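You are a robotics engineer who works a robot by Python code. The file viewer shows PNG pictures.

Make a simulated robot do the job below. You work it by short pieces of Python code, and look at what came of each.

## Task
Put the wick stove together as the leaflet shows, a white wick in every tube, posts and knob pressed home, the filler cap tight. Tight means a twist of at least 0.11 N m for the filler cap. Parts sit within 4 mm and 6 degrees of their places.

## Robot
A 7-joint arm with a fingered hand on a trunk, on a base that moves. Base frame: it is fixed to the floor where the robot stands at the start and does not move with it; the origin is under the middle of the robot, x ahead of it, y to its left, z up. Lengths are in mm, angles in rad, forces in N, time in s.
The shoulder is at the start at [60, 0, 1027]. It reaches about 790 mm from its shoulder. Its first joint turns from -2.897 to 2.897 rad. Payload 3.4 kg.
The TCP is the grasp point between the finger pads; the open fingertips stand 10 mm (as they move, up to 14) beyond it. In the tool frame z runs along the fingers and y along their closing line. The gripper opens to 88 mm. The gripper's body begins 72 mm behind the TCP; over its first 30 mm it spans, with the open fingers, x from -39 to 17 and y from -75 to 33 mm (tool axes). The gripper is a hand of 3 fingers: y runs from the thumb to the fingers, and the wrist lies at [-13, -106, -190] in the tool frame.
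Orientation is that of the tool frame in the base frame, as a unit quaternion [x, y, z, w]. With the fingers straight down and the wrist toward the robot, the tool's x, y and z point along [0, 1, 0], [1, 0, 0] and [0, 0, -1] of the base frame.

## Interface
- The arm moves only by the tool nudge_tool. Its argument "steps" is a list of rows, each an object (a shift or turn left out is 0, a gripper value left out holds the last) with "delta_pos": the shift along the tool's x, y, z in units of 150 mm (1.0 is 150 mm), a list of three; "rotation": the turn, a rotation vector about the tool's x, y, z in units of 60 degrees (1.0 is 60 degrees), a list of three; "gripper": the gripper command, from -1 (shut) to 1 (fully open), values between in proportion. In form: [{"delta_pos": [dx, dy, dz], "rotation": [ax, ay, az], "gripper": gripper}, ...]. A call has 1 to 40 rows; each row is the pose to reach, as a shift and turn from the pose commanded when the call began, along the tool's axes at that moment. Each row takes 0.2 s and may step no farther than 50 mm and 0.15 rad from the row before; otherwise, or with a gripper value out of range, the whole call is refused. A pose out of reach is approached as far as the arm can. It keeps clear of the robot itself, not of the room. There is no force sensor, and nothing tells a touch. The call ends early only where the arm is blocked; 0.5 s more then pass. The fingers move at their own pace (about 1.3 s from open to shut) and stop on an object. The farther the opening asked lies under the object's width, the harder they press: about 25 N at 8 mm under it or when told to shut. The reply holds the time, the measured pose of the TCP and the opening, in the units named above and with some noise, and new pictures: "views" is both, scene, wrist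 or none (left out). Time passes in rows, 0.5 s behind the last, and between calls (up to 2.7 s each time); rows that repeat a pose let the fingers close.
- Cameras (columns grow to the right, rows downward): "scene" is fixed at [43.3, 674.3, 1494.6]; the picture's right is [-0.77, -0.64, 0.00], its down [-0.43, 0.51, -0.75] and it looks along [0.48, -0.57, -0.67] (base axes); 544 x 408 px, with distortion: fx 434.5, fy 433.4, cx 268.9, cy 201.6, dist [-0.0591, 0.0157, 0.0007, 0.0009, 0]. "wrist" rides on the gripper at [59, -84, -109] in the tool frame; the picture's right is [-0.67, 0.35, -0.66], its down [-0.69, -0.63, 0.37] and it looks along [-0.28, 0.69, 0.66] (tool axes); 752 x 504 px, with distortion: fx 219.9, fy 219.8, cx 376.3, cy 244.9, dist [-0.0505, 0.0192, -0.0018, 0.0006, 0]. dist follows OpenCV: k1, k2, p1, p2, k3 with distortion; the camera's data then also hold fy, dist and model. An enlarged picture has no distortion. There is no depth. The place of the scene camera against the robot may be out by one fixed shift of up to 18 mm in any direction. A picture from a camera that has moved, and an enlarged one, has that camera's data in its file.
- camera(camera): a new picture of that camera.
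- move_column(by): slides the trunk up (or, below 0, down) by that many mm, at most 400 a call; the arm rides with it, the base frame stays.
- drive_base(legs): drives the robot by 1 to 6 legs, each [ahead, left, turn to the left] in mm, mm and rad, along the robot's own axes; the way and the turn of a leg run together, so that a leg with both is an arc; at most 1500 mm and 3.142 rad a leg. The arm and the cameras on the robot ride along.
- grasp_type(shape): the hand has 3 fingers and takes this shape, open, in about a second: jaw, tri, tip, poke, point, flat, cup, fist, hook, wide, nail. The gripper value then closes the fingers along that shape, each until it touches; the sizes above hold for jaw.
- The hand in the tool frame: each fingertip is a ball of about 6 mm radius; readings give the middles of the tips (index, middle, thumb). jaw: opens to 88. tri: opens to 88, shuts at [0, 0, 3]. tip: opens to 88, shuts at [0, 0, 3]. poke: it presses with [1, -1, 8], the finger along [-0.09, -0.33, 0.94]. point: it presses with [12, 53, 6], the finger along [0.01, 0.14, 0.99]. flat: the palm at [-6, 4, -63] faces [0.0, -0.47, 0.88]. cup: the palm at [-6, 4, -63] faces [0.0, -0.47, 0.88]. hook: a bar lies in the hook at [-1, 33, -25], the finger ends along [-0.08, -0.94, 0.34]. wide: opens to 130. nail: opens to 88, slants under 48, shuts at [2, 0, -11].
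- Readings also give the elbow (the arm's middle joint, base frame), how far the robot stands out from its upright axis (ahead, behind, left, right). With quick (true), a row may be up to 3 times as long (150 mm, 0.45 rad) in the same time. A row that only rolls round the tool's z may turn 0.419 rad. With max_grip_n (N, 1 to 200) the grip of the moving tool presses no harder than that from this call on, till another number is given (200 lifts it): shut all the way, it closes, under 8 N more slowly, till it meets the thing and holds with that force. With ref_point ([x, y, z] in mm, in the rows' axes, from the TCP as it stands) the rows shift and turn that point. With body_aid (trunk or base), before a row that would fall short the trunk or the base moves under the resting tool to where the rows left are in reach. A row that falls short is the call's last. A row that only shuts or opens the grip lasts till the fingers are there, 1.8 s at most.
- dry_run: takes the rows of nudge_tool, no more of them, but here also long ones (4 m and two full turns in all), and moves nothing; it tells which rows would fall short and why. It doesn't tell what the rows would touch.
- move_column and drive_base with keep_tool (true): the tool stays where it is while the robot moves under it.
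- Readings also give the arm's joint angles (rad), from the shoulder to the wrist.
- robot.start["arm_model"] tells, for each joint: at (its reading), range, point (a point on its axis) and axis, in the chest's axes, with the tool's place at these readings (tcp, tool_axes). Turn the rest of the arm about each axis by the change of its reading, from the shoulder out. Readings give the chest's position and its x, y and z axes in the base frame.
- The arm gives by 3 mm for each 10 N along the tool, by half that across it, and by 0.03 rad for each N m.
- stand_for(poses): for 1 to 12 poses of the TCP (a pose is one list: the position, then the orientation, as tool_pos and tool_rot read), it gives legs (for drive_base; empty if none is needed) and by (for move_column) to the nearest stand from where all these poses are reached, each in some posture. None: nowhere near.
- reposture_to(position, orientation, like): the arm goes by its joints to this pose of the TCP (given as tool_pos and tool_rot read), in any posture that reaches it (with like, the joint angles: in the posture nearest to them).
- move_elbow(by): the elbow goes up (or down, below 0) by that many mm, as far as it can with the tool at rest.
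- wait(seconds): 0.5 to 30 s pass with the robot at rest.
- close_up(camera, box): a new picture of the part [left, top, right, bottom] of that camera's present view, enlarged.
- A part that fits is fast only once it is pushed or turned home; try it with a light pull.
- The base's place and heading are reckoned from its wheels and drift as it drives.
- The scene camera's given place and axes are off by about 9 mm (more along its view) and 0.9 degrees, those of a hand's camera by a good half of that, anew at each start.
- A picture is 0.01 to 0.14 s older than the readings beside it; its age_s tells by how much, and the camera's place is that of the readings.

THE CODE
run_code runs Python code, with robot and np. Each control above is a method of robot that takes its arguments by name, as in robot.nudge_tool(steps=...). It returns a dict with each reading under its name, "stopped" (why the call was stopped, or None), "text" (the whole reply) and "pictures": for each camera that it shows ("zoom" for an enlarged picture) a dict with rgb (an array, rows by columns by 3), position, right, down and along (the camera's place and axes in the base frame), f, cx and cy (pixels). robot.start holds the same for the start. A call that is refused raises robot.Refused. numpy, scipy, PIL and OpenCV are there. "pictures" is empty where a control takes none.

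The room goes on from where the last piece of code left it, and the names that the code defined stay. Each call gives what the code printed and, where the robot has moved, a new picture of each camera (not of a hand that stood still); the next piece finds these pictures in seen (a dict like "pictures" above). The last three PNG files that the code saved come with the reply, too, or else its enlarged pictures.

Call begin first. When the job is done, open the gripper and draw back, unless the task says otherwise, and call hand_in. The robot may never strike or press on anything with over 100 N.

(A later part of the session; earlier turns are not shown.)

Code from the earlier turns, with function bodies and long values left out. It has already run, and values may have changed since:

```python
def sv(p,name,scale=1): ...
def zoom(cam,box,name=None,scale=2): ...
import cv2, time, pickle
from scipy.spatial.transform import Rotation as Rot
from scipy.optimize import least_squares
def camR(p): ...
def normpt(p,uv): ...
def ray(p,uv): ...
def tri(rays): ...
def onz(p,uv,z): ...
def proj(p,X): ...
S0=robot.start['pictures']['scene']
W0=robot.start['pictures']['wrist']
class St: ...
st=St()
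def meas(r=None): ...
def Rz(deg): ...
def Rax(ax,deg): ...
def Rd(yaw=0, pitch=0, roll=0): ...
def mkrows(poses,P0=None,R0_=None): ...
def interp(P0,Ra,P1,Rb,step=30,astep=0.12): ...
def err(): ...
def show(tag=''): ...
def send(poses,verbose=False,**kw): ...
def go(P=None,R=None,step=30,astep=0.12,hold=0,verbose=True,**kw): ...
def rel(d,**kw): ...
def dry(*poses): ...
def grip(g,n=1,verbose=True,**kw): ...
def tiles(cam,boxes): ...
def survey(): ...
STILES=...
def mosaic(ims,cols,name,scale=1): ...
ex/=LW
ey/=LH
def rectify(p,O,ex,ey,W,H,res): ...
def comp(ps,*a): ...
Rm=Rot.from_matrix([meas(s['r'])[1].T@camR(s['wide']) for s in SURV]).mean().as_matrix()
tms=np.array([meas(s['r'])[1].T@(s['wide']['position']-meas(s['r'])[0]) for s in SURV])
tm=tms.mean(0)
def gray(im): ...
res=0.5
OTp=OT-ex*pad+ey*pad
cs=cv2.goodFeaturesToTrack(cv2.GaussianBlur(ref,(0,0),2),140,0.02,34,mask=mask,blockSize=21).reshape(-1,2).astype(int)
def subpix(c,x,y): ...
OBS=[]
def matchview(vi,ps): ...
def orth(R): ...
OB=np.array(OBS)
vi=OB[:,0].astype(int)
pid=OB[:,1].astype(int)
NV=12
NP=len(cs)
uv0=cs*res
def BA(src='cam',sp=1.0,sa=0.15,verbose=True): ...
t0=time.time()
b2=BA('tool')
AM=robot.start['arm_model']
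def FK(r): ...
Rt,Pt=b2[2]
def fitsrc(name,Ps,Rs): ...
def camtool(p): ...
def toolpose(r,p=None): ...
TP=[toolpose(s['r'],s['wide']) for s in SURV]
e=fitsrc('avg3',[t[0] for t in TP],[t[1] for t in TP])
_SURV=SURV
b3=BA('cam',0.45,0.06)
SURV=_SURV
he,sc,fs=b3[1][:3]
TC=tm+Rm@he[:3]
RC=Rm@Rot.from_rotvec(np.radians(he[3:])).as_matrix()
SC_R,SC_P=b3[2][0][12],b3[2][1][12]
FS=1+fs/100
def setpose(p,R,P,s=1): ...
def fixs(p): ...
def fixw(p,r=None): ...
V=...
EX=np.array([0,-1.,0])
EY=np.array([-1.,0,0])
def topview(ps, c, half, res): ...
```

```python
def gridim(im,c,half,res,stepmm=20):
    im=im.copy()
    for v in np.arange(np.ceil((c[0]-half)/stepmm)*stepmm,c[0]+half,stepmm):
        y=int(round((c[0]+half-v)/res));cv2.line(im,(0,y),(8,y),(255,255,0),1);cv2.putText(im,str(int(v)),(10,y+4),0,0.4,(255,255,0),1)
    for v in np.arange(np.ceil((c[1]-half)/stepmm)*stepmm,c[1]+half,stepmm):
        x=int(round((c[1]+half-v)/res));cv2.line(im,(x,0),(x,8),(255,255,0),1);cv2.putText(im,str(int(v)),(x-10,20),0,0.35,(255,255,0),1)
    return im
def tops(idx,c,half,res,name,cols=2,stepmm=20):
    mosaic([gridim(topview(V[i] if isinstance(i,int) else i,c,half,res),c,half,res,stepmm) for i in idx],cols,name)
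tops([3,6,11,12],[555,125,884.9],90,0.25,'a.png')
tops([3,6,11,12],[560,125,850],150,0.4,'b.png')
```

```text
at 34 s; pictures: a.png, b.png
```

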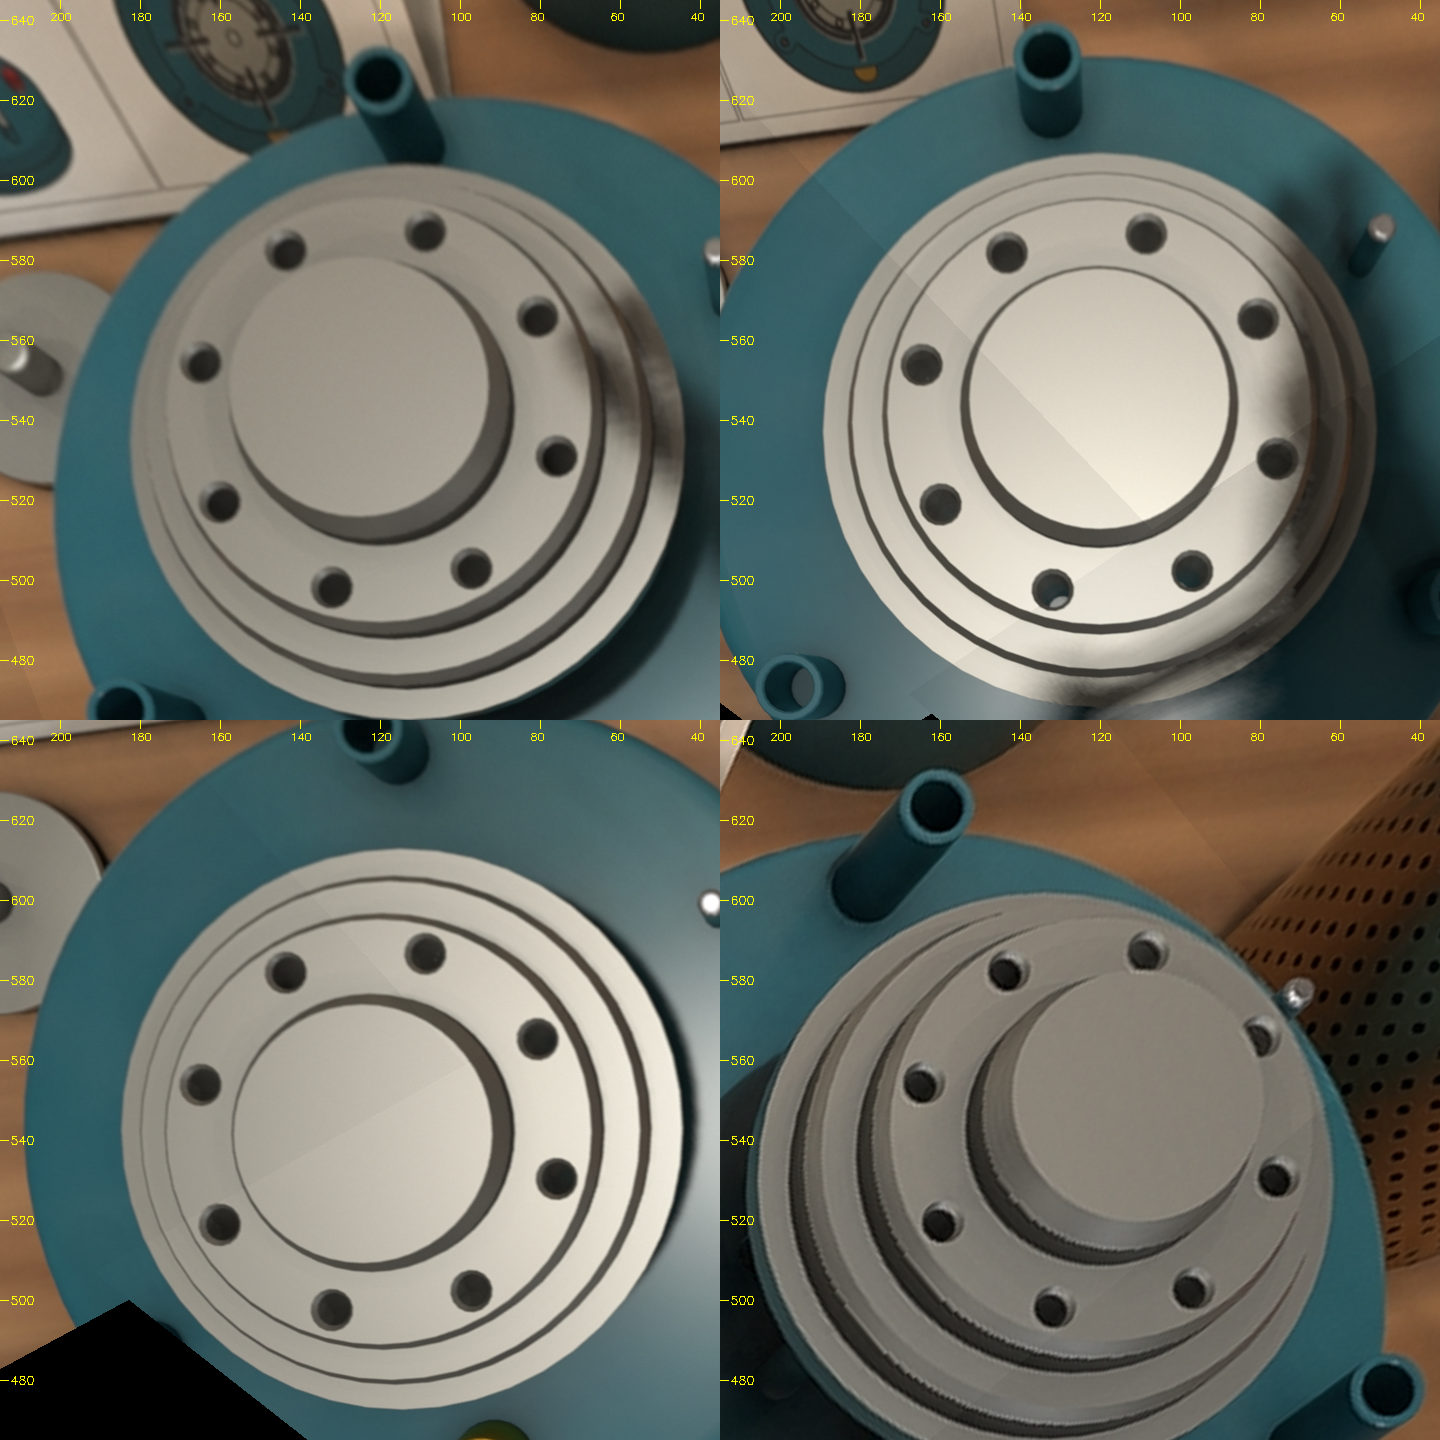

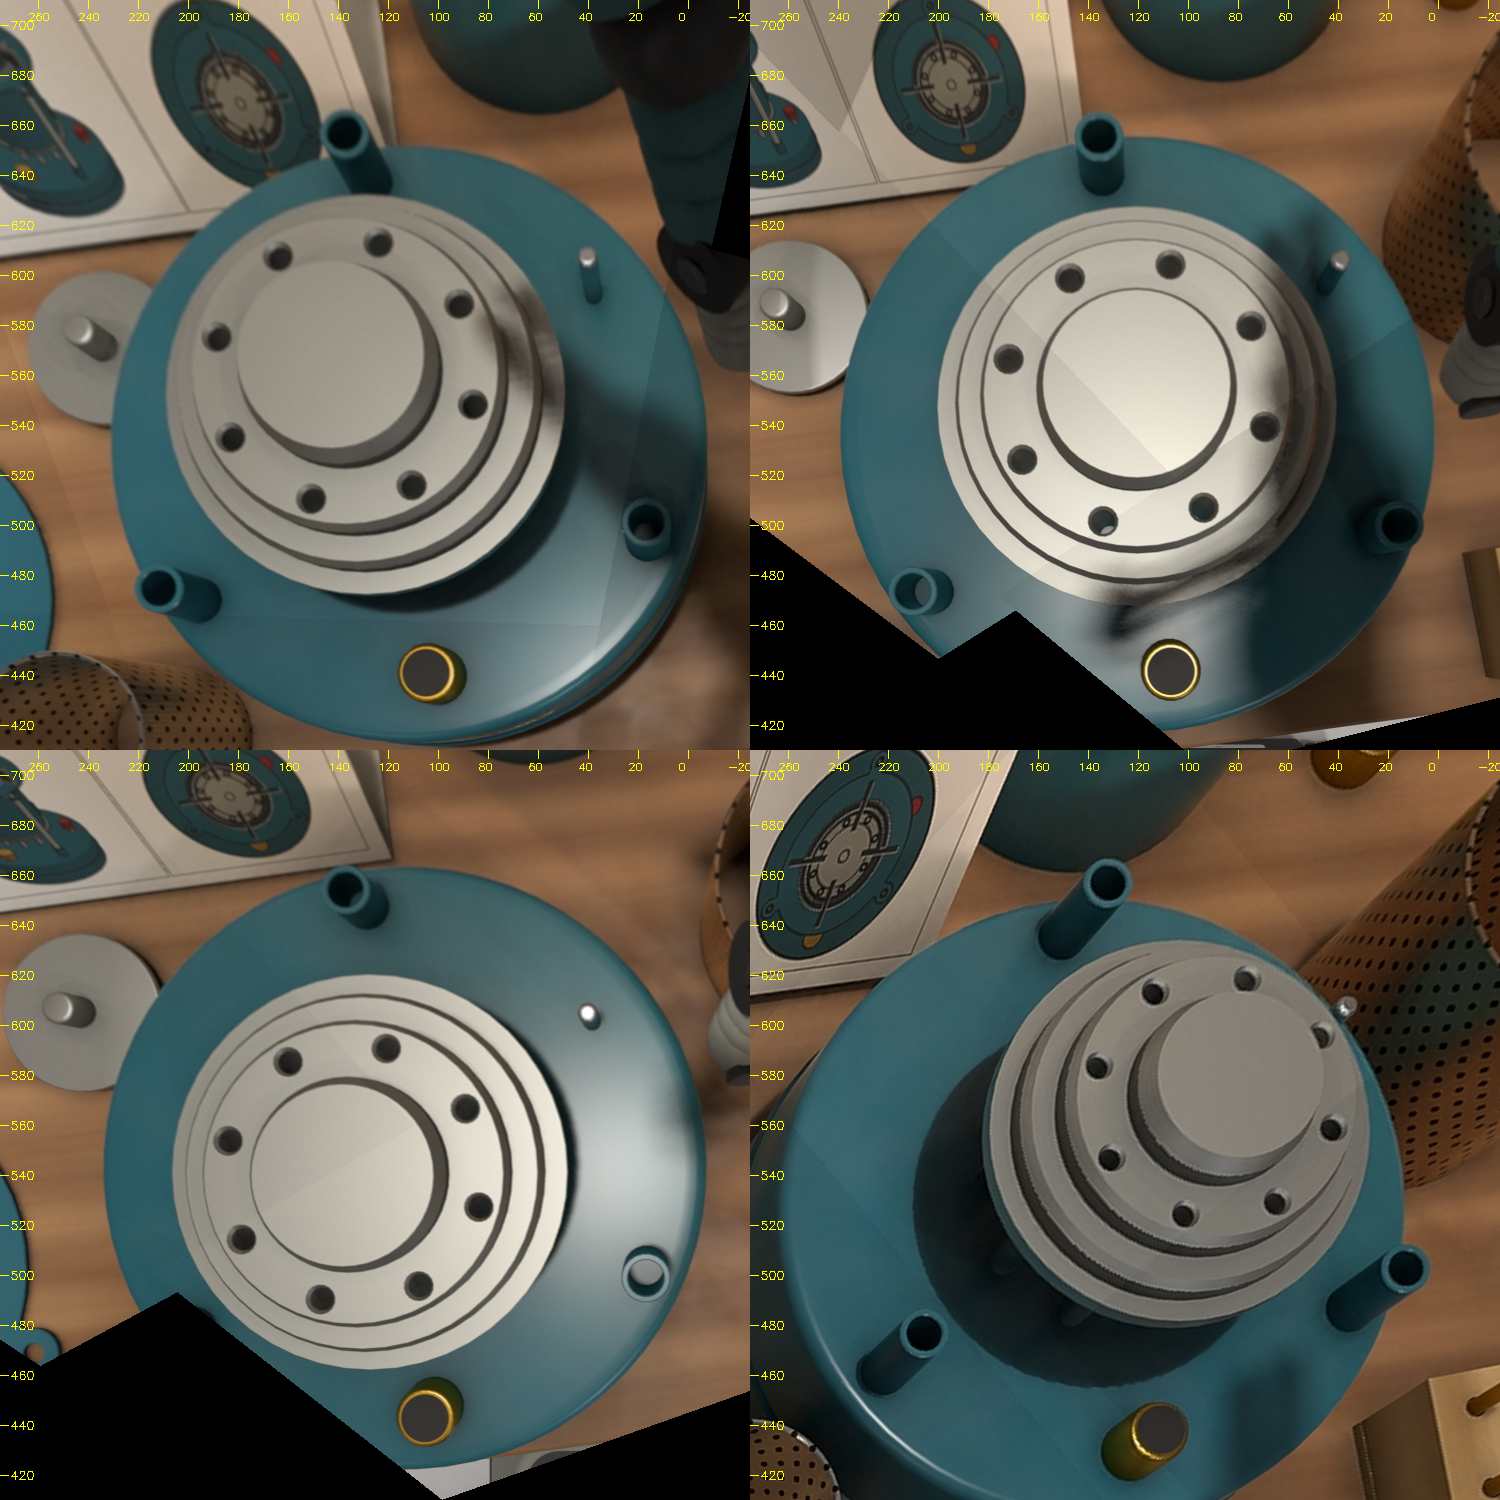

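```python
def sample(p,X,blur=0.7):
    if '_g' not in p: p['_g']=cv2.GaussianBlur(p['rgb'].astype(np.float32),(0,0),blur)
    sh=X.shape[:-1];Xf=X.reshape(-1,3);uv=proj(p,Xf).astype(np.float32);h,w=p['rgb'].shape[:2]
    ok=((uv[:,0]>1)&(uv[:,0]<w-2)&(uv[:,1]>1)&(uv[:,1]<h-2)&((Xf-p['position'])@p['along']>0)).reshape(sh)
    uv=uv.reshape(sh+(2,))
    return cv2.remap(p['_g'],uv[...,0],uv[...,1],cv2.INTER_LINEAR),ok
def edgepts(p,c,r,w,n=72,sign=0,thr=4,arc=None):
    th=np.linspace(0,2*np.pi,n,endpoint=False) if arc is None else np.radians(np.linspace(arc[0],arc[1],n))
    d=np.stack([np.cos(th),np.sin(th),0*th],1);s=np.linspace(-w,w,41)
    X=np.array(c)+d[:,None]*(r+s)[None,:,None]
    v,ok=sample(p,X);g=np.gradient(v,axis=1)/(s[1]-s[0])
    m=np.linalg.norm(g,axis=2) if sign==0 else sign*g.sum(2)/1.7
    out=[]
    for i in range(len(th)):
        if not ok[i].all(): continue
        k=np.argmax(m[i])
        if k<2 or k>38 or m[i,k]<thr: continue
        a=m[i,k-2:k+3]-m[i,k-2:k+3].min()+1e-6;ss=(a*s[k-2:k+3]).sum()/a.sum()
        out.append(np.array(c)+d[i]*(r+ss))
    return np.array(out).reshape(-1,3)
def fitcircle(ps,c,r,ws=(2,1.2,0.7),fix='',sign=0,verbose=True,arc=None,thr=4,n=72):
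    x=np.array([*c,r],float);free=[i for i,k in enumerate('xyzr') if k not in fix]
    for w in ws:
        Os=[];Ds=[];ids=[]
        for j,p in enumerate(ps):
            e=edgepts(p,x[:3],x[3],w,sign=sign,arc=arc,thr=thr,n=n)
            Os+= [p['position']]*len(e);Ds+=list(e-p['position']);ids+=[j]*len(e)
        Os=np.array(Os);Ds=np.array(Ds)
        def f(y):
            z=x.copy();z[free]=y
            X=Os+Ds*((z[2]-Os[:,2])/Ds[:,2])[:,None]
            return np.hypot(X[:,0]-z[0],X[:,1]-z[1])-z[3]
        o=least_squares(f,x[free],loss='cauchy',f_scale=0.25);x[free]=o.x
    if verbose: print('circle',x,'n',len(Os),'med',np.median(abs(o.fun)).round(2))
    return x
def allp(idx): return [p for i in idx for p in V[i]]
VS=allp([0,3,6,11,5,7,10])
H0=[(582,143.5),(586.5,108.7),(565,80.7),(530.5,76),(502.5,97.3),(497.7,132),(519,160),(554,164.7)]
HO=np.array([fitcircle(allp([6,11,10,7,3]),[*h,884.9],5.1,ws=(1,0.7,0.5),sign=1) for h in H0])
C=HO[:,:3].mean(0);print(C,np.hypot(*(HO[:,:2]-C[:2]).T),np.degrees(np.arctan2(HO[:,1]-C[1],HO[:,0]-C[0])))
SO=np.array([fitcircle(allp([0,3,6,11,12]),[*h,850],6.8,ws=(1.5,1,0.7),sign=1) for h in [(655,136),(474,210),(499,16)]])
SO2=np.array([fitcircle(allp([0,3,6,11,12]),s[:3],9.3,ws=(1,0.7)) for s in SO])
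NECK=fitcircle(allp([0,3,6,11,12]),[441.5,106,847],9.3,sign=1)
print(np.hypot(*(SO[:,:2]-C[:2]).T),np.degrees(np.arctan2(SO[:,1]-C[1],SO[:,0]-C[0])))
def drawc(p,circs,col=(255,0,255),im=None):
    im=p['rgb'].copy() if im is None else im
    for x in circs:
        th=np.linspace(0,2*np.pi,49);uv=proj(p,np.stack([x[0]+x[3]*np.cos(th),x[1]+x[3]*np.sin(th),x[2]+0*th],1))
        for u in uv:
            if abs(u).max()<5000: cv2.circle(im,(int(round(u[0])),int(round(u[1]))),0,col,-1)
    return im
for rr,z in [(32.5,893),(34.5,885),(53,885),(55,879),(63,878),(65,871),(72,871)]:
    fitcircle(allp([0,3,6,11,12]),[C[0],C[1],z],rr,fix='xy')
mosaic([drawc(p,[*HO,*SO,*SO2,NECK]) for p in [V[12][3],V[3][3],V[6][2],V[11][4]]],2,'a.png')
```

```text
circle [581.85 143.44 885.29   5.16] n 396 med 0.09
circle [586.59 108.59 885.43   5.12] n 394 med 0.11
circle [565.3   80.67 885.32   5.14] n 458 med 0.1
circle [530.36  75.87 885.54   5.2 ] n 334 med 0.1
circle [502.43  97.16 885.29   5.16] n 311 med 0.1
circle [497.68 132.   885.3    5.22] n 286 med 0.09
circle [518.98 160.05 885.23   5.21] n 328 med 0.09
circle [553.85 164.71 885.3    5.18] n 326 med 0.1
[542.13 120.31 885.34] [45.97 45.98 45.92 45.97 45.96 45.96 45.99 45.92] [  30.21  -14.77  -59.69 -104.84 -149.76  165.27  120.22   75.21]
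circle [652.94 135.33 854.12   6.87] n 342 med 0.16
circle [473.88 208.56 854.08   6.94] n 445 med 0.17
circle [499.88  16.79 853.9    7.04] n 439 med 0.2
circle [653.13 135.38 853.78   9.57] n 318 med 0.23
circle [473.74 208.56 854.04   9.52] n 443 med 0.19
circle [499.99  16.65 853.65   9.46] n 428 med 0.24
circle [441.2  106.63 845.01   9.64] n 436 med 0.16
[111.83 111.56 111.81] [   7.72  127.72 -112.2 ]
circle [542.13 120.31 895.29  30.99] n 378 med 0.15
circle [542.13 120.31 886.18  34.24] n 297 med 0.18
circle [542.13 120.31 885.31  52.9 ] n 392 med 0.17
circle [542.13 120.31 877.97  55.12] n 298 med 0.19
circle [542.13 120.31 877.43  63.83] n 380 med 0.19
circle [542.13 120.31 870.29  66.19] n 326 med 0.25
circle [542.13 120.31 869.51  73.85] n 424 med 0.15
at 34 s; pictures: a.png
```

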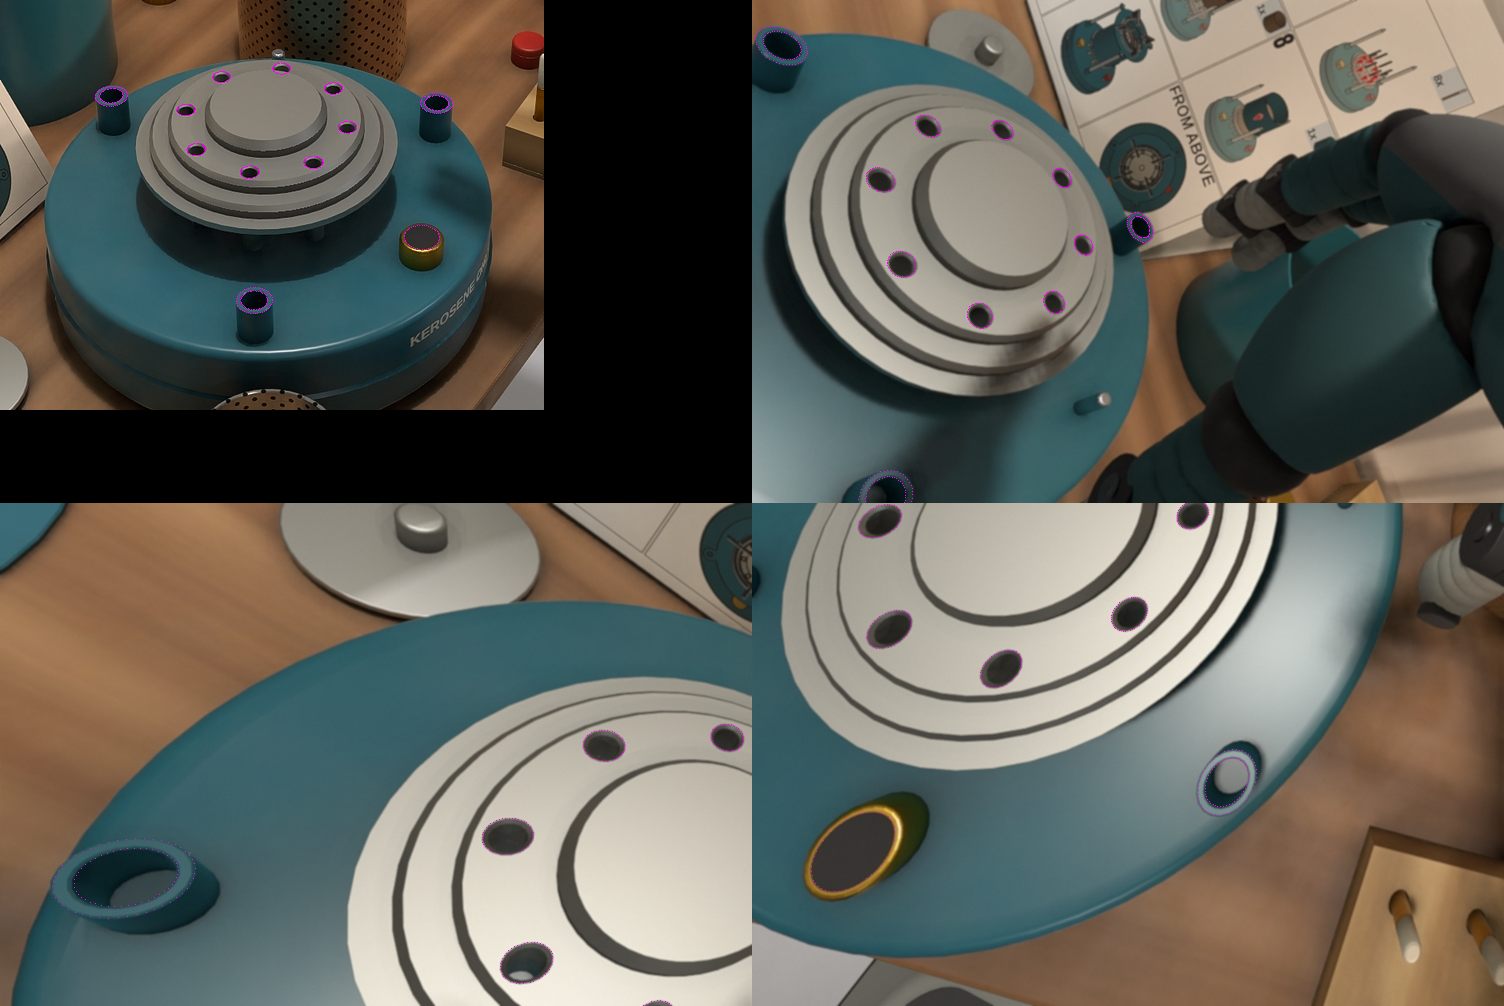

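```python
tops([4,5,11,12],[700,-120,770],260,0.7,'a.png',stepmm=40)
tops([1,2,9,12],[530,370,770],220,0.6,'b.png',stepmm=40)
```

```text
at 34 s; pictures: a.png, b.png
```

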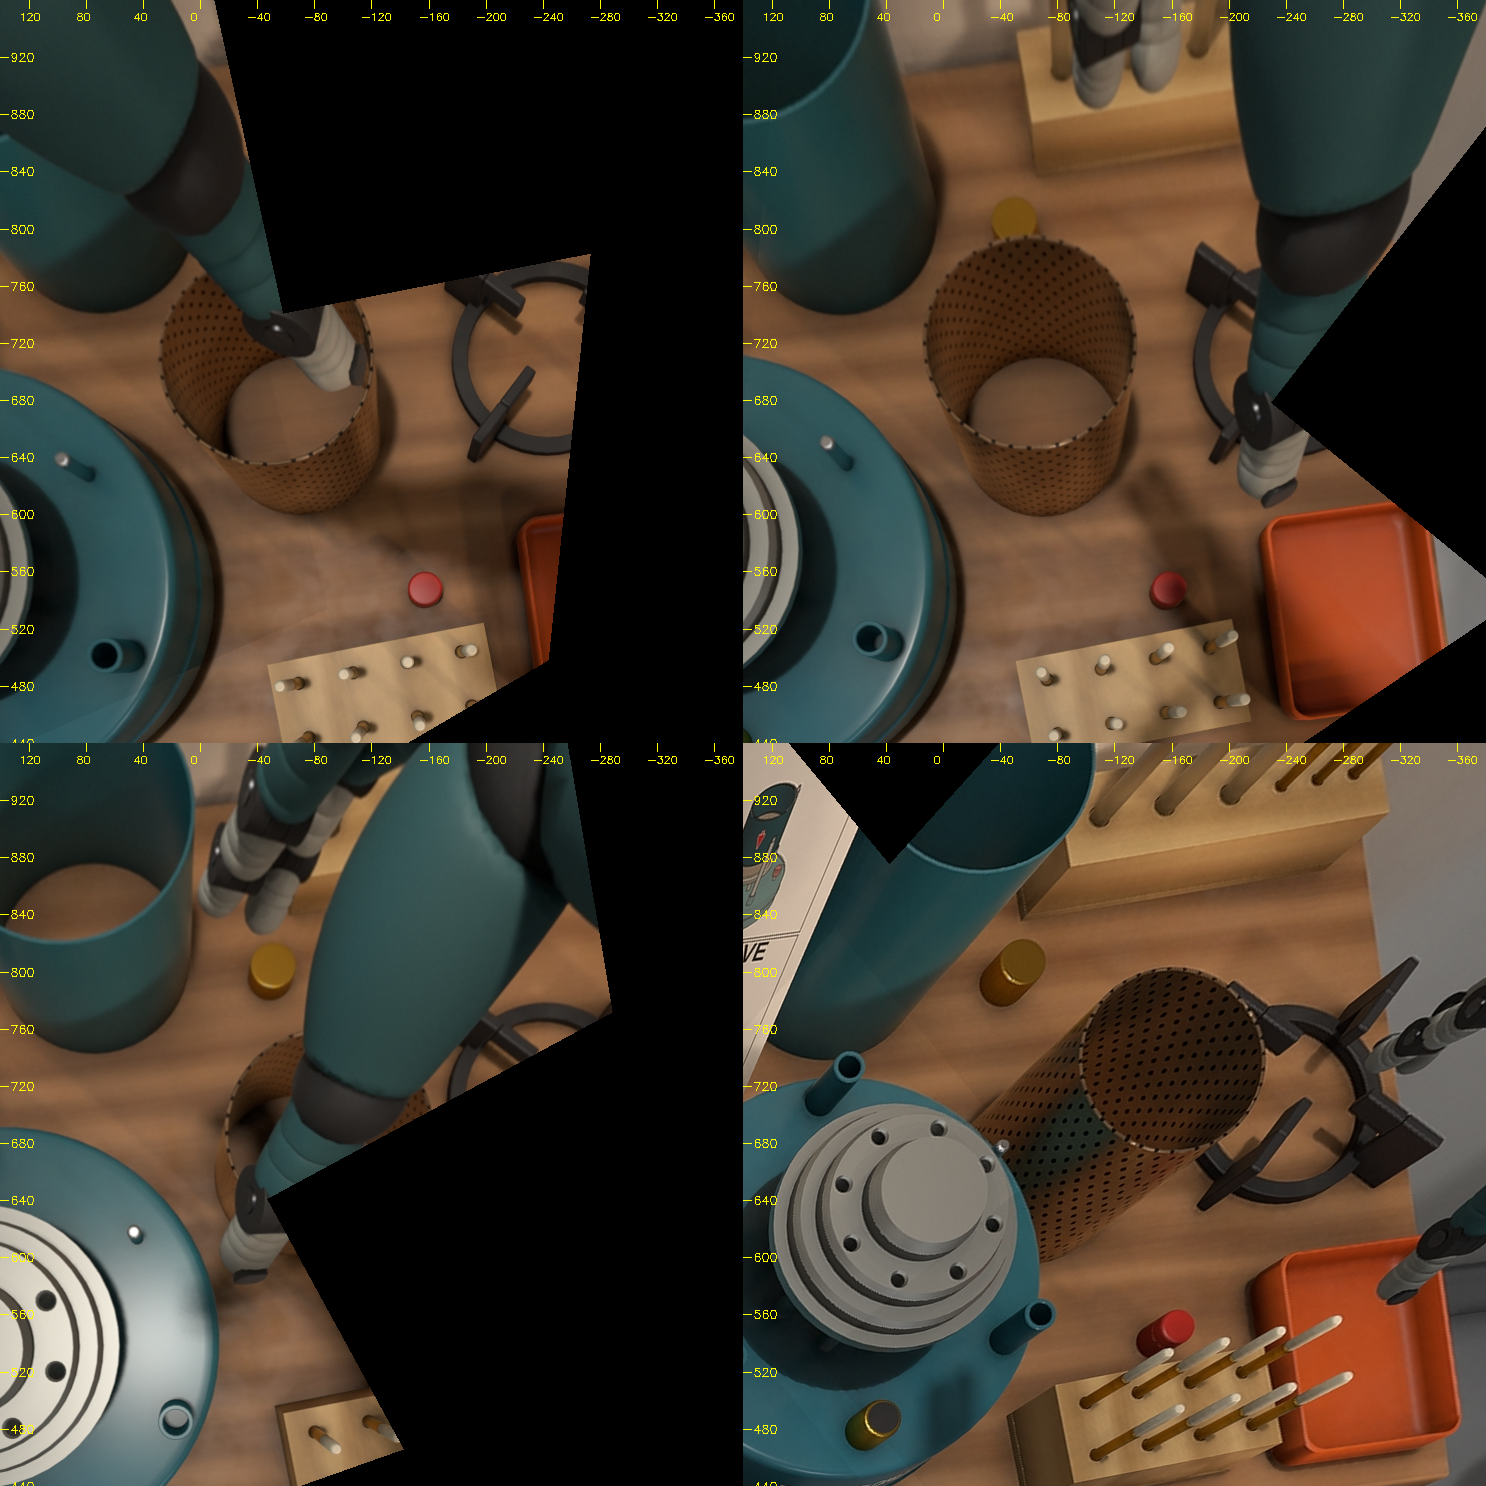

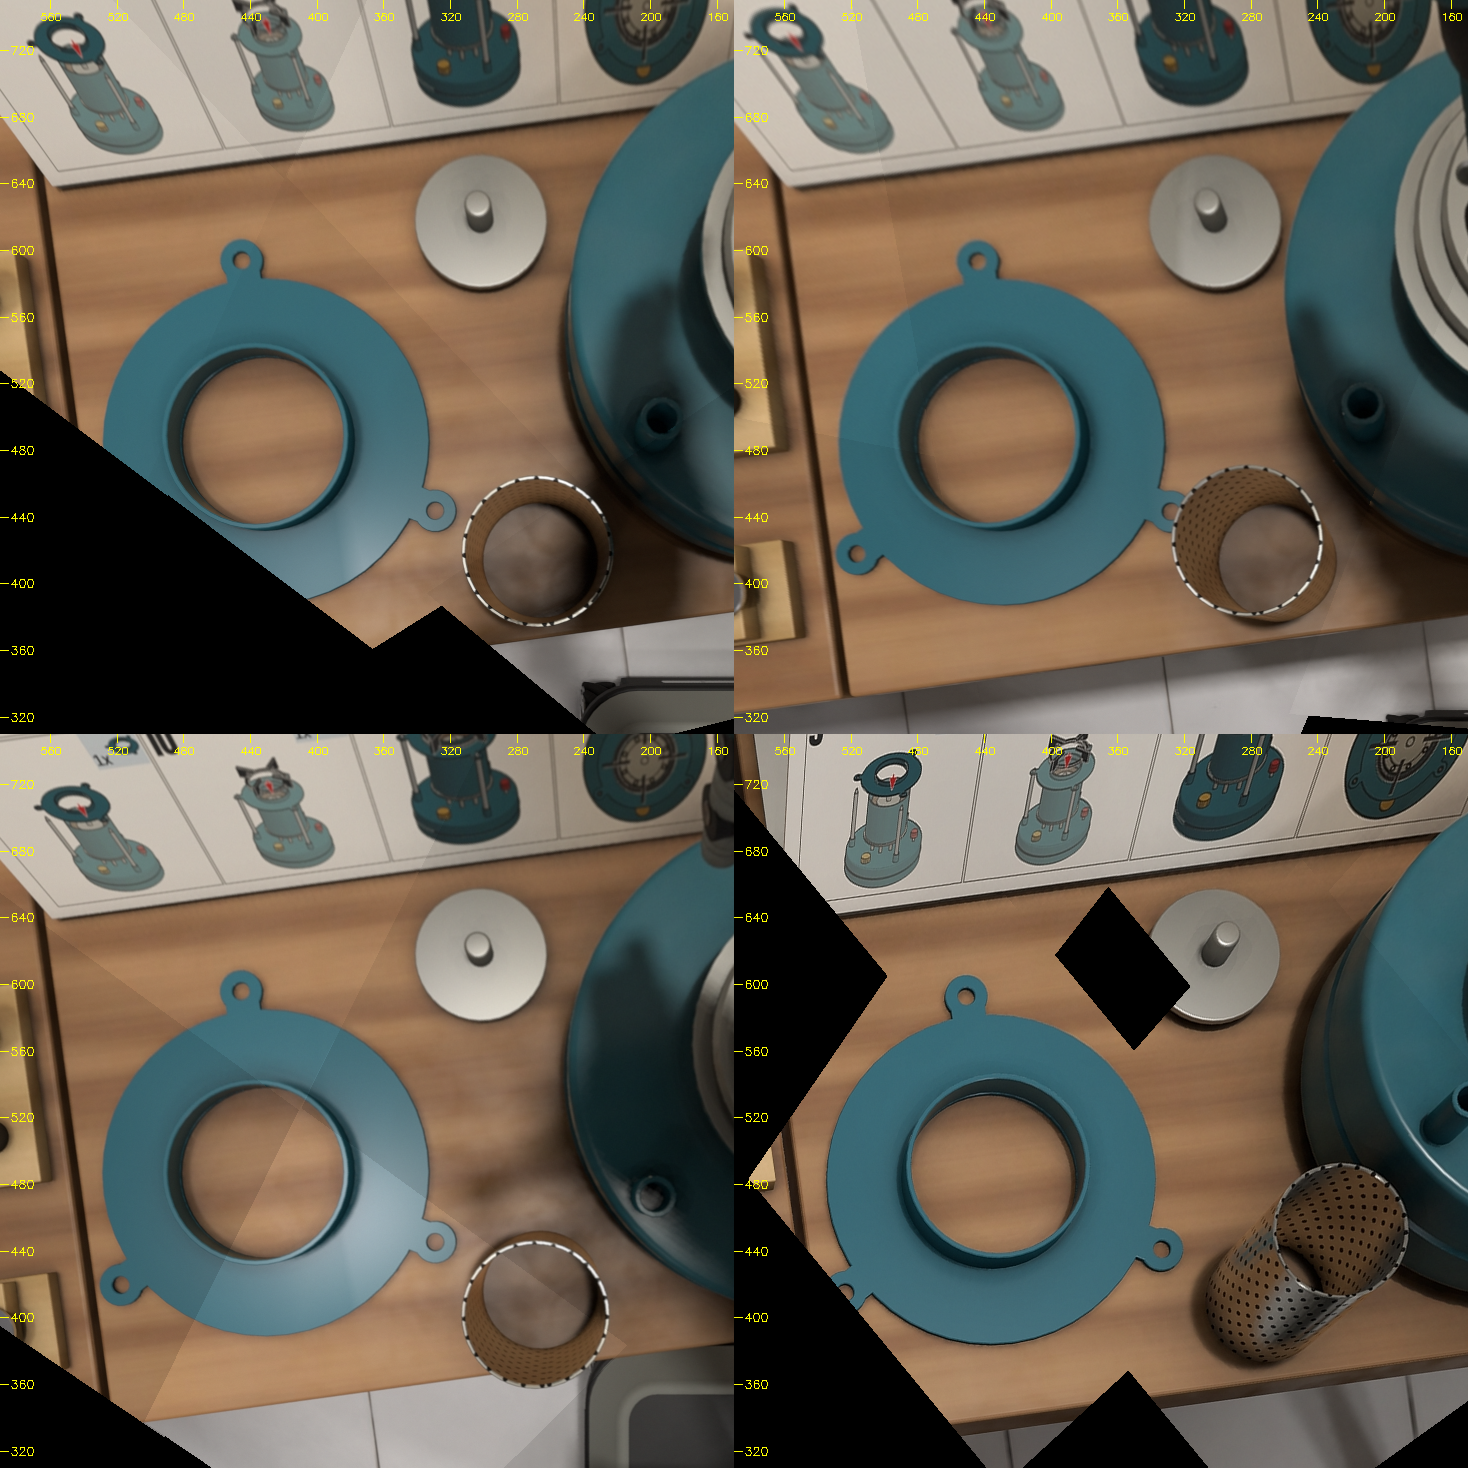

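```python
L=allp([0,1,2,8,9,3])
EAR=np.array([fitcircle(L,[*h,770],5.3,ws=(1.5,1,0.7),sign=0) for h in [(594.5,445),(443.5,329),(418,517)]])
EARo=np.array([fitcircle(L,e[:3],12.5,ws=(1.5,1,0.7)) for e in EAR])
TPc=EAR[:,:3].mean(0);print(TPc,np.hypot(*(EAR[:,:2]-TPc[:2]).T),np.degrees(np.arctan2(EAR[:,1]-TPc[1],EAR[:,0]-TPc[0])))
TPO=fitcircle(L,TPc,98)
TPI=fitcircle(L,[*TPc[:2],783],52,ws=(2,1,.7));TPI2=fitcircle(L,[*TPc[:2],783],55,ws=(1.5,1,.7))
DISC=fitcircle(L+V[6]+V[7],[617.5,301.5,771],39.5)
print(tri([ray(V[1][0],(0,0)),ray(V[2][0],(0,0))]))
ISL=fitcircle(L,[415,267,848],35.5,ws=(4,2,1,1))
OSL=fitcircle(allp([4,5,3,11]),[655,-70,848],56,ws=(5,3,2,1,1))
KN=fitcircle(allp([4,5,3,11]),[546,-157,785],11.5,ws=(2,1,1))
mosaic([drawc(p,[*EAR,*EARo,TPO,TPI,TPI2,DISC,ISL,OSL,KN]) for p in [V[1][2],V[2][2],V[4][4],V[5][3],V[12][6],V[12][4]]],2,'a.png')
```

```text
circle [597.95 449.13 763.47   5.19] n 452 med 0.2
circle [444.07 329.51 768.56   5.55] n 279 med 0.24
circle [418.85 522.3  763.69   5.16] n 198 med 0.18
circle [597.93 449.02 763.15  12.92] n 333 med 0.18
circle [445.05 330.58 764.35  12.51] n 282 med 0.24
circle [418.83 521.95 763.35  13.15] n 147 med 0.19
[486.95 433.65 765.24] [112.07 112.62 111.79] [   7.94 -112.38  127.53]
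circle [487.32 434.34 763.08  99.61] n 339 med 0.17
circle [486.4  432.85 780.88  52.75] n 360 med 0.23
circle [487.32 434.67 779.41  54.47] n 247 med 0.35
circle [618.24 301.88 769.34  39.37] n 641 med 0.16
(array([ 368.2 ,  197.35, 1146.76]), [19.59, 19.59])
circle [414.61 266.2  834.92  35.45] n 441 med 0.26
circle [660.34 -68.37 850.41  56.22] n 132 med 0.26
circle [ 547.46 -157.63  776.16   11.15] n 199 med 0.19
at 34 s; pictures: a.png
```

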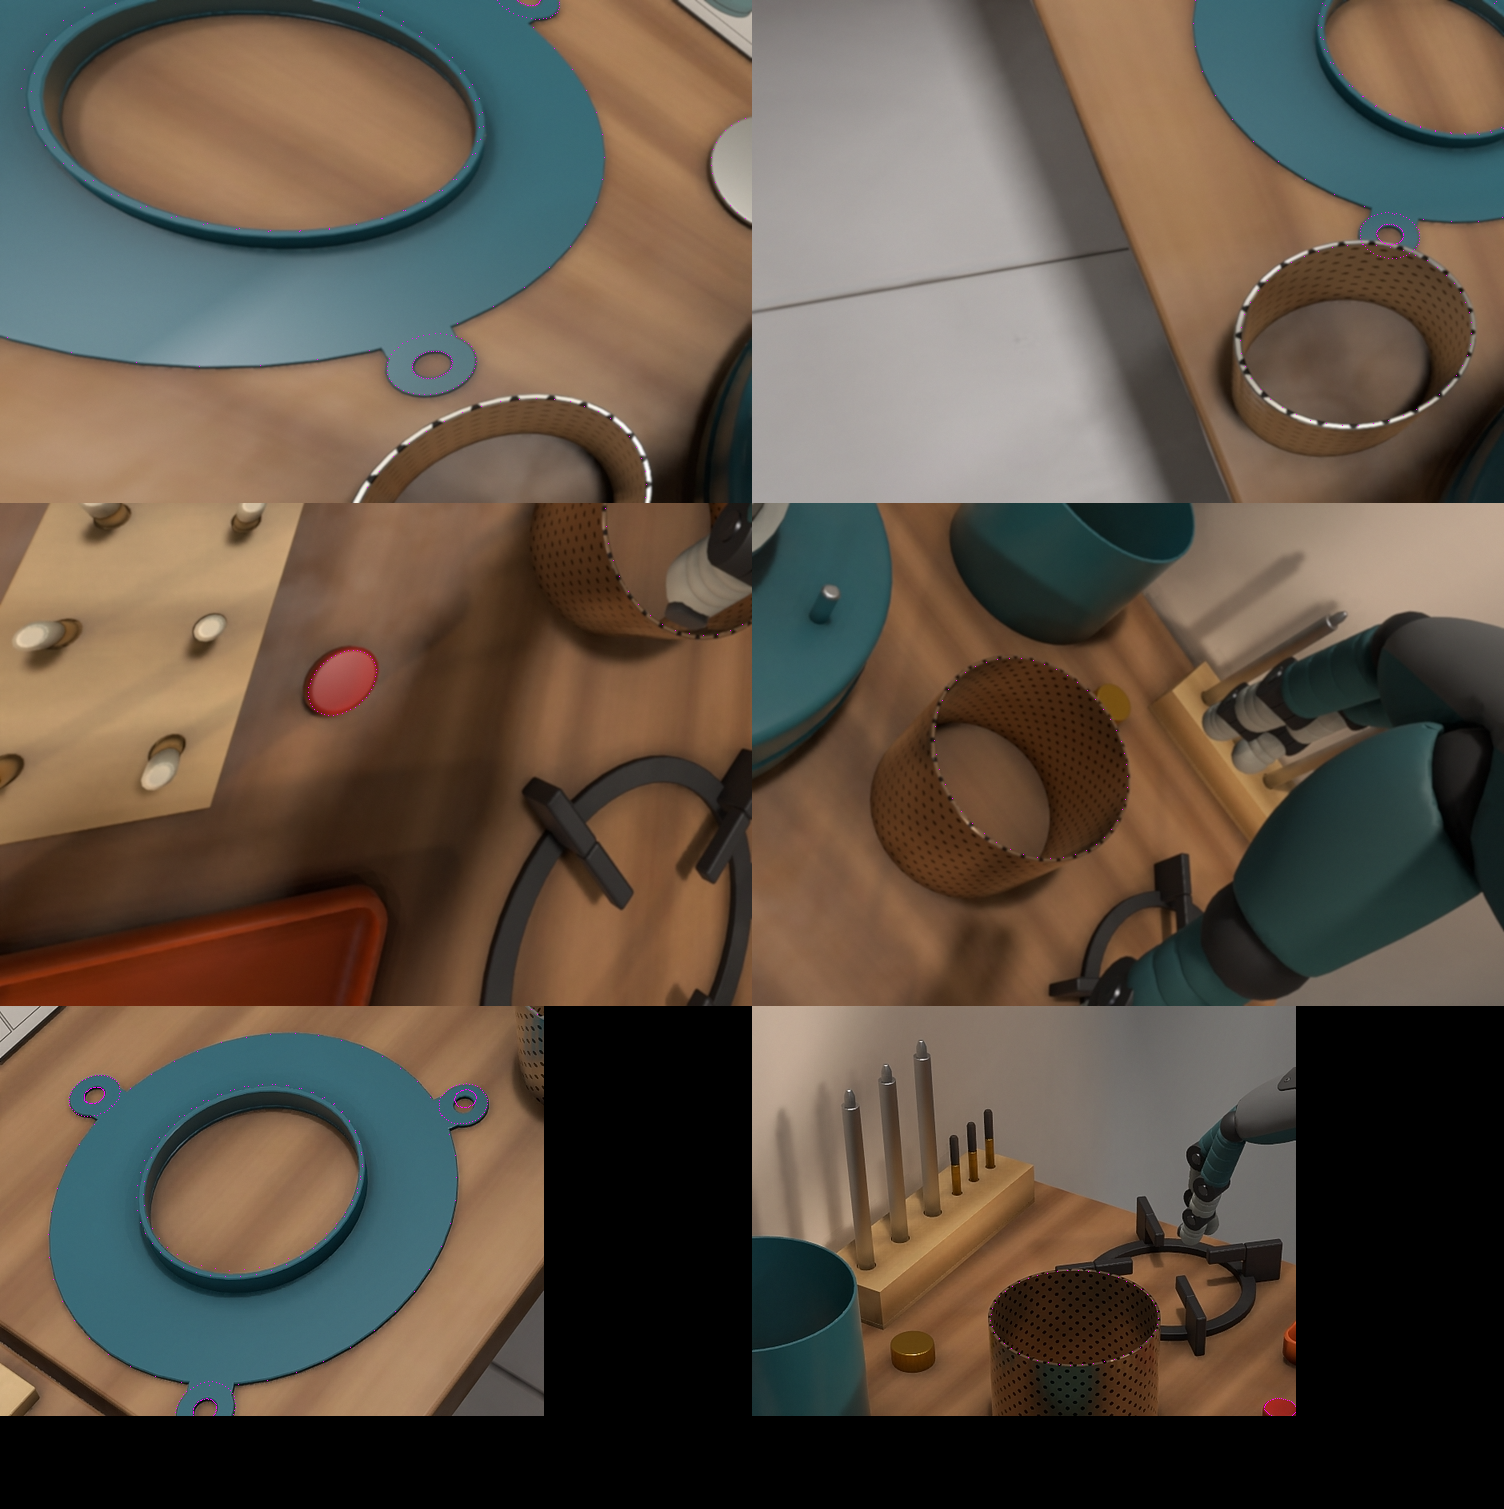

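```python
def zs(X,half=45,name=None,scale=2):
    uv=proj(fixs(S0),X)[0];hw=half;hh=half*0.75
    x0=np.clip(uv[0]-hw,0,544-2*hw);y0=np.clip(uv[1]-hh,0,408-2*hh)
    return fixs(zoom('scene',[round(x0),round(y0),round(x0+2*hw),round(y0+2*hh)],name,scale))
def zw(X,half=63,name=None,scale=1.5,r=None):
    P,R=toolpose(st.r); q=setpose(W0,R@RC,P+R@TC)
    uv=proj(q,X)[0];hw=half;hh=half*504/752
    x0=np.clip(uv[0]-hw,0,752-2*hw);y0=np.clip(uv[1]-hh,0,504-2*hh)
    return fixw(zoom('wrist',[round(x0),round(y0),round(x0+2*hw),round(y0+2*hh)],name,scale))
def settle(s=0.5):
    st.r=robot.wait(seconds=s); return st.r
go([400,300,1080],Rd(40))
ims=[];ims2=[]
for g in [1,0.3,-0.3,-0.7,-1]:
    grip(g,verbose=False);settle();print(g,st.r['width'],st.r['fingertips'])
    ims.append(zs(st.P+[0,0,35],60)); ims2.append(zw(st.P,100))
mosaic(ims,3,'a.png');mosaic(ims2[1:],2,'b.png')
```

```text
t 37.4 P [ 398.7  299.9 1079.2] err [-1.3 -0.1 -0.8] aerr [ 0.06 -0.15 -0.31] w 87.7 stop None
1 87.7 [[5.3, 49.7, 1.9], [-9.4, 50.6, 3.0], [-0.4, -50.4, 0.8]]
0.3 55.2 [[4.4, 34.5, 3.1], [-8.6, 35.7, 2.6], [-0.5, -34.4, 1.4]]
-0.3 31.6 [[4.8, 21.3, 3.0], [-9.3, 21.7, 3.0], [-0.3, -21.9, 1.2]]
-0.7 14.9 [[5.3, 11.8, 3.0], [-9.7, 12.9, 3.1], [-0.2, -13.2, 2.5]]
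-1 0.0 [[5.0, -2.0, 1.7], [-11.6, -0.9, 2.2], [-1.2, 2.4, 0.3]]
at 46 s; pictures: scene, wrist, a.png, b.png
```

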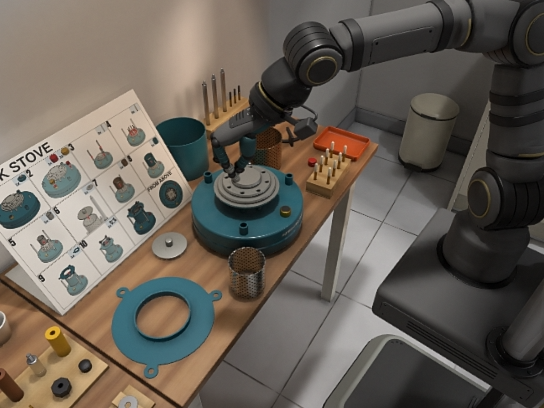

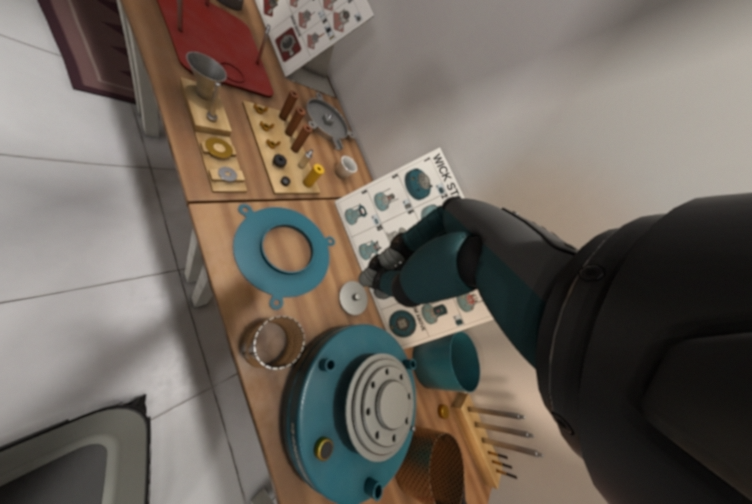

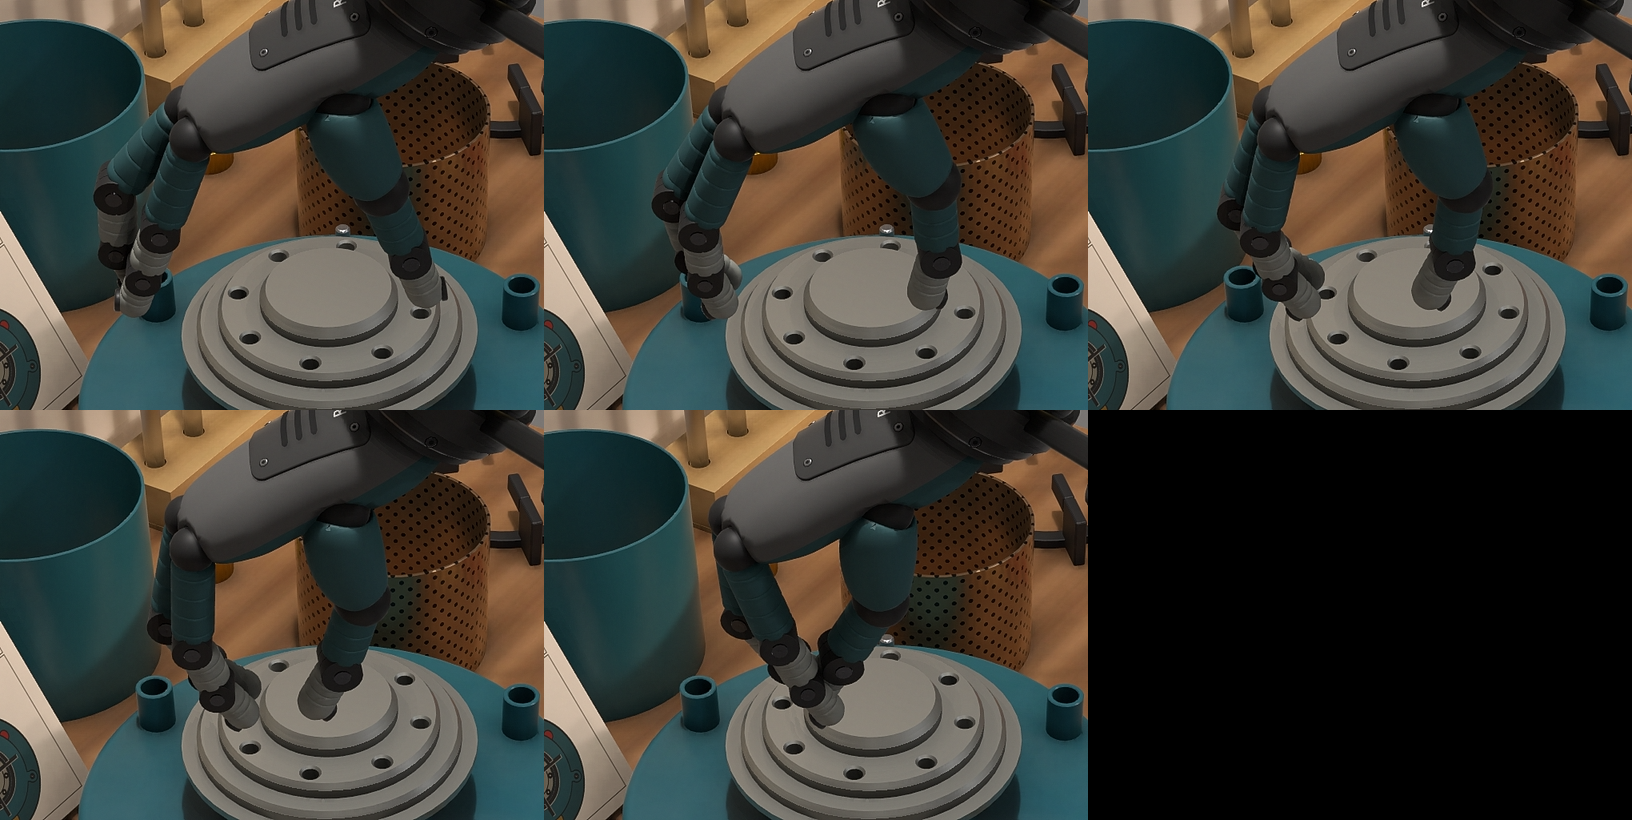

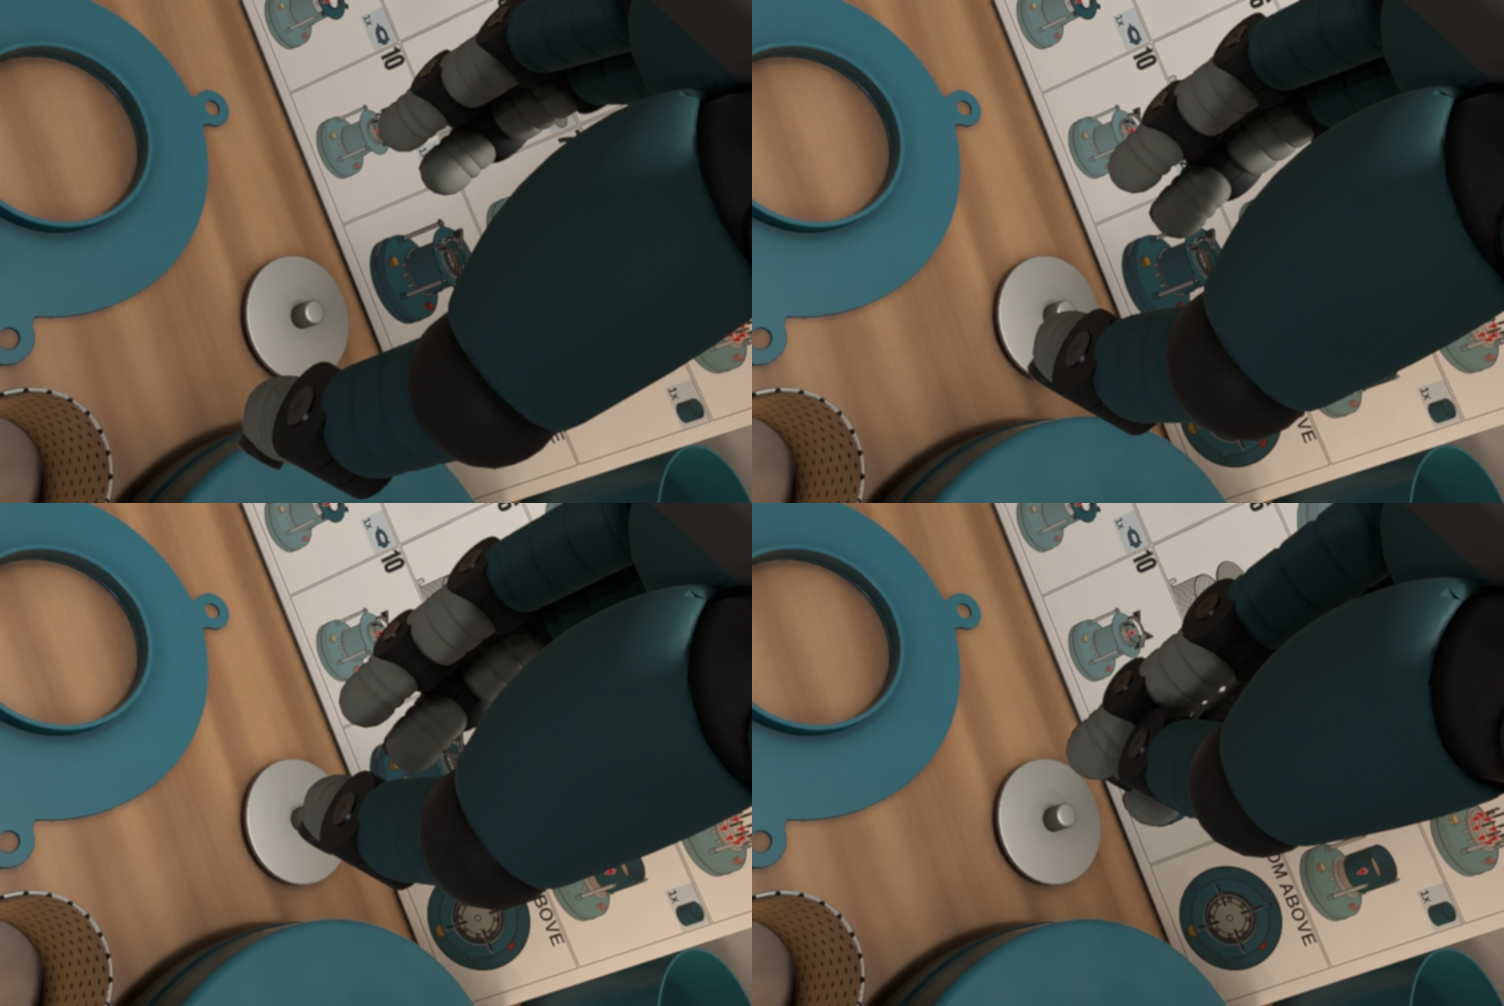

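```python
def drawtips(p,r=None,im=None,rad=6):
    r=r or st.r;P,R=toolpose(r);im=p['rgb'].copy() if im is None else im
    if 'tool' in p: P,R=p['tool']
    for t in r['fingertips']:
        X=P+R@np.array(t);u=proj(p,X)[0];d=X-p['position'];n=d/np.linalg.norm(d)
        a=np.cross(n,[0,0,1]);a/=np.linalg.norm(a);b=np.cross(n,a)
        for th in np.linspace(0,6.28,30):
            u=proj(p,X+rad*(np.cos(th)*a+np.sin(th)*b))[0];cv2.circle(im,(int(round(u[0])),int(round(u[1]))),1,(255,0,255),-1)
    return im
ims=[];ims2=[]
for sh in ['tri','tip','jaw']:
    grip(0,verbose=False)
    st.r=robot.grasp_type(shape=sh);print(sh,st.r['width'],st.r['fingertips']);st.g=1
    for g in [0,-0.6,-0.85]:
        grip(g,verbose=False);settle();print(g,st.r['width'],st.r['fingertips'])
        if g<0: ims.append(drawtips(zs(st.P+[0,0,15],45))); ims2.append(drawtips(zw(st.P,63)))
mosaic(ims,2,'a.png');mosaic(ims2,2,'b.png')
```

```text
tri 81.0 [[7.1, 46.5, 4.0], [-7.0, 49.2, 4.0], [0.1, -50.3, 1.2]]
0 43.5 [[6.2, 28.2, 4.5], [-7.3, 28.3, 3.4], [0.4, -29.3, 2.1]]
-0.6 17.2 [[7.7, 14.7, 3.6], [-7.3, 14.5, 3.2], [0.1, -14.8, 3.0]]
-0.85 8.1 [[6.8, 8.9, 3.1], [-6.8, 9.1, 2.6], [-0.4, -10.4, 2.4]]
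tip 77.2 [[1.8, 50.3, 1.8], [-5.8, -2.9, -37.8], [-0.1, -48.6, 0.9]]
0 43.2 [[0.0, 27.8, 4.2], [-8.9, -2.7, -37.7], [0.1, -28.2, 2.9]]
-0.6 17.9 [[-0.2, 14.0, 2.9], [-8.9, -2.7, -37.7], [0.0, -16.1, 2.7]]
-0.85 7.9 [[0.2, 8.5, 3.2], [-8.9, -2.7, -37.7], [-0.4, -10.7, 1.8]]
jaw 85.3 [[4.9, 48.0, 3.0], [-10.6, 44.5, 3.8], [-0.2, -50.3, 0.6]]
0 43.3 [[4.8, 28.5, 3.4], [-8.6, 28.1, 3.8], [0.3, -27.3, 3.3]]
-0.6 17.3 [[4.7, 14.3, 4.1], [-9.1, 14.2, 3.5], [-0.2, -15.0, 2.2]]
-0.85 7.5 [[5.3, 9.1, 2.8], [-8.3, 9.0, 4.3], [-0.6, -9.7, 1.9]]
at 68 s; pictures: scene, wrist, a.png, b.png
```

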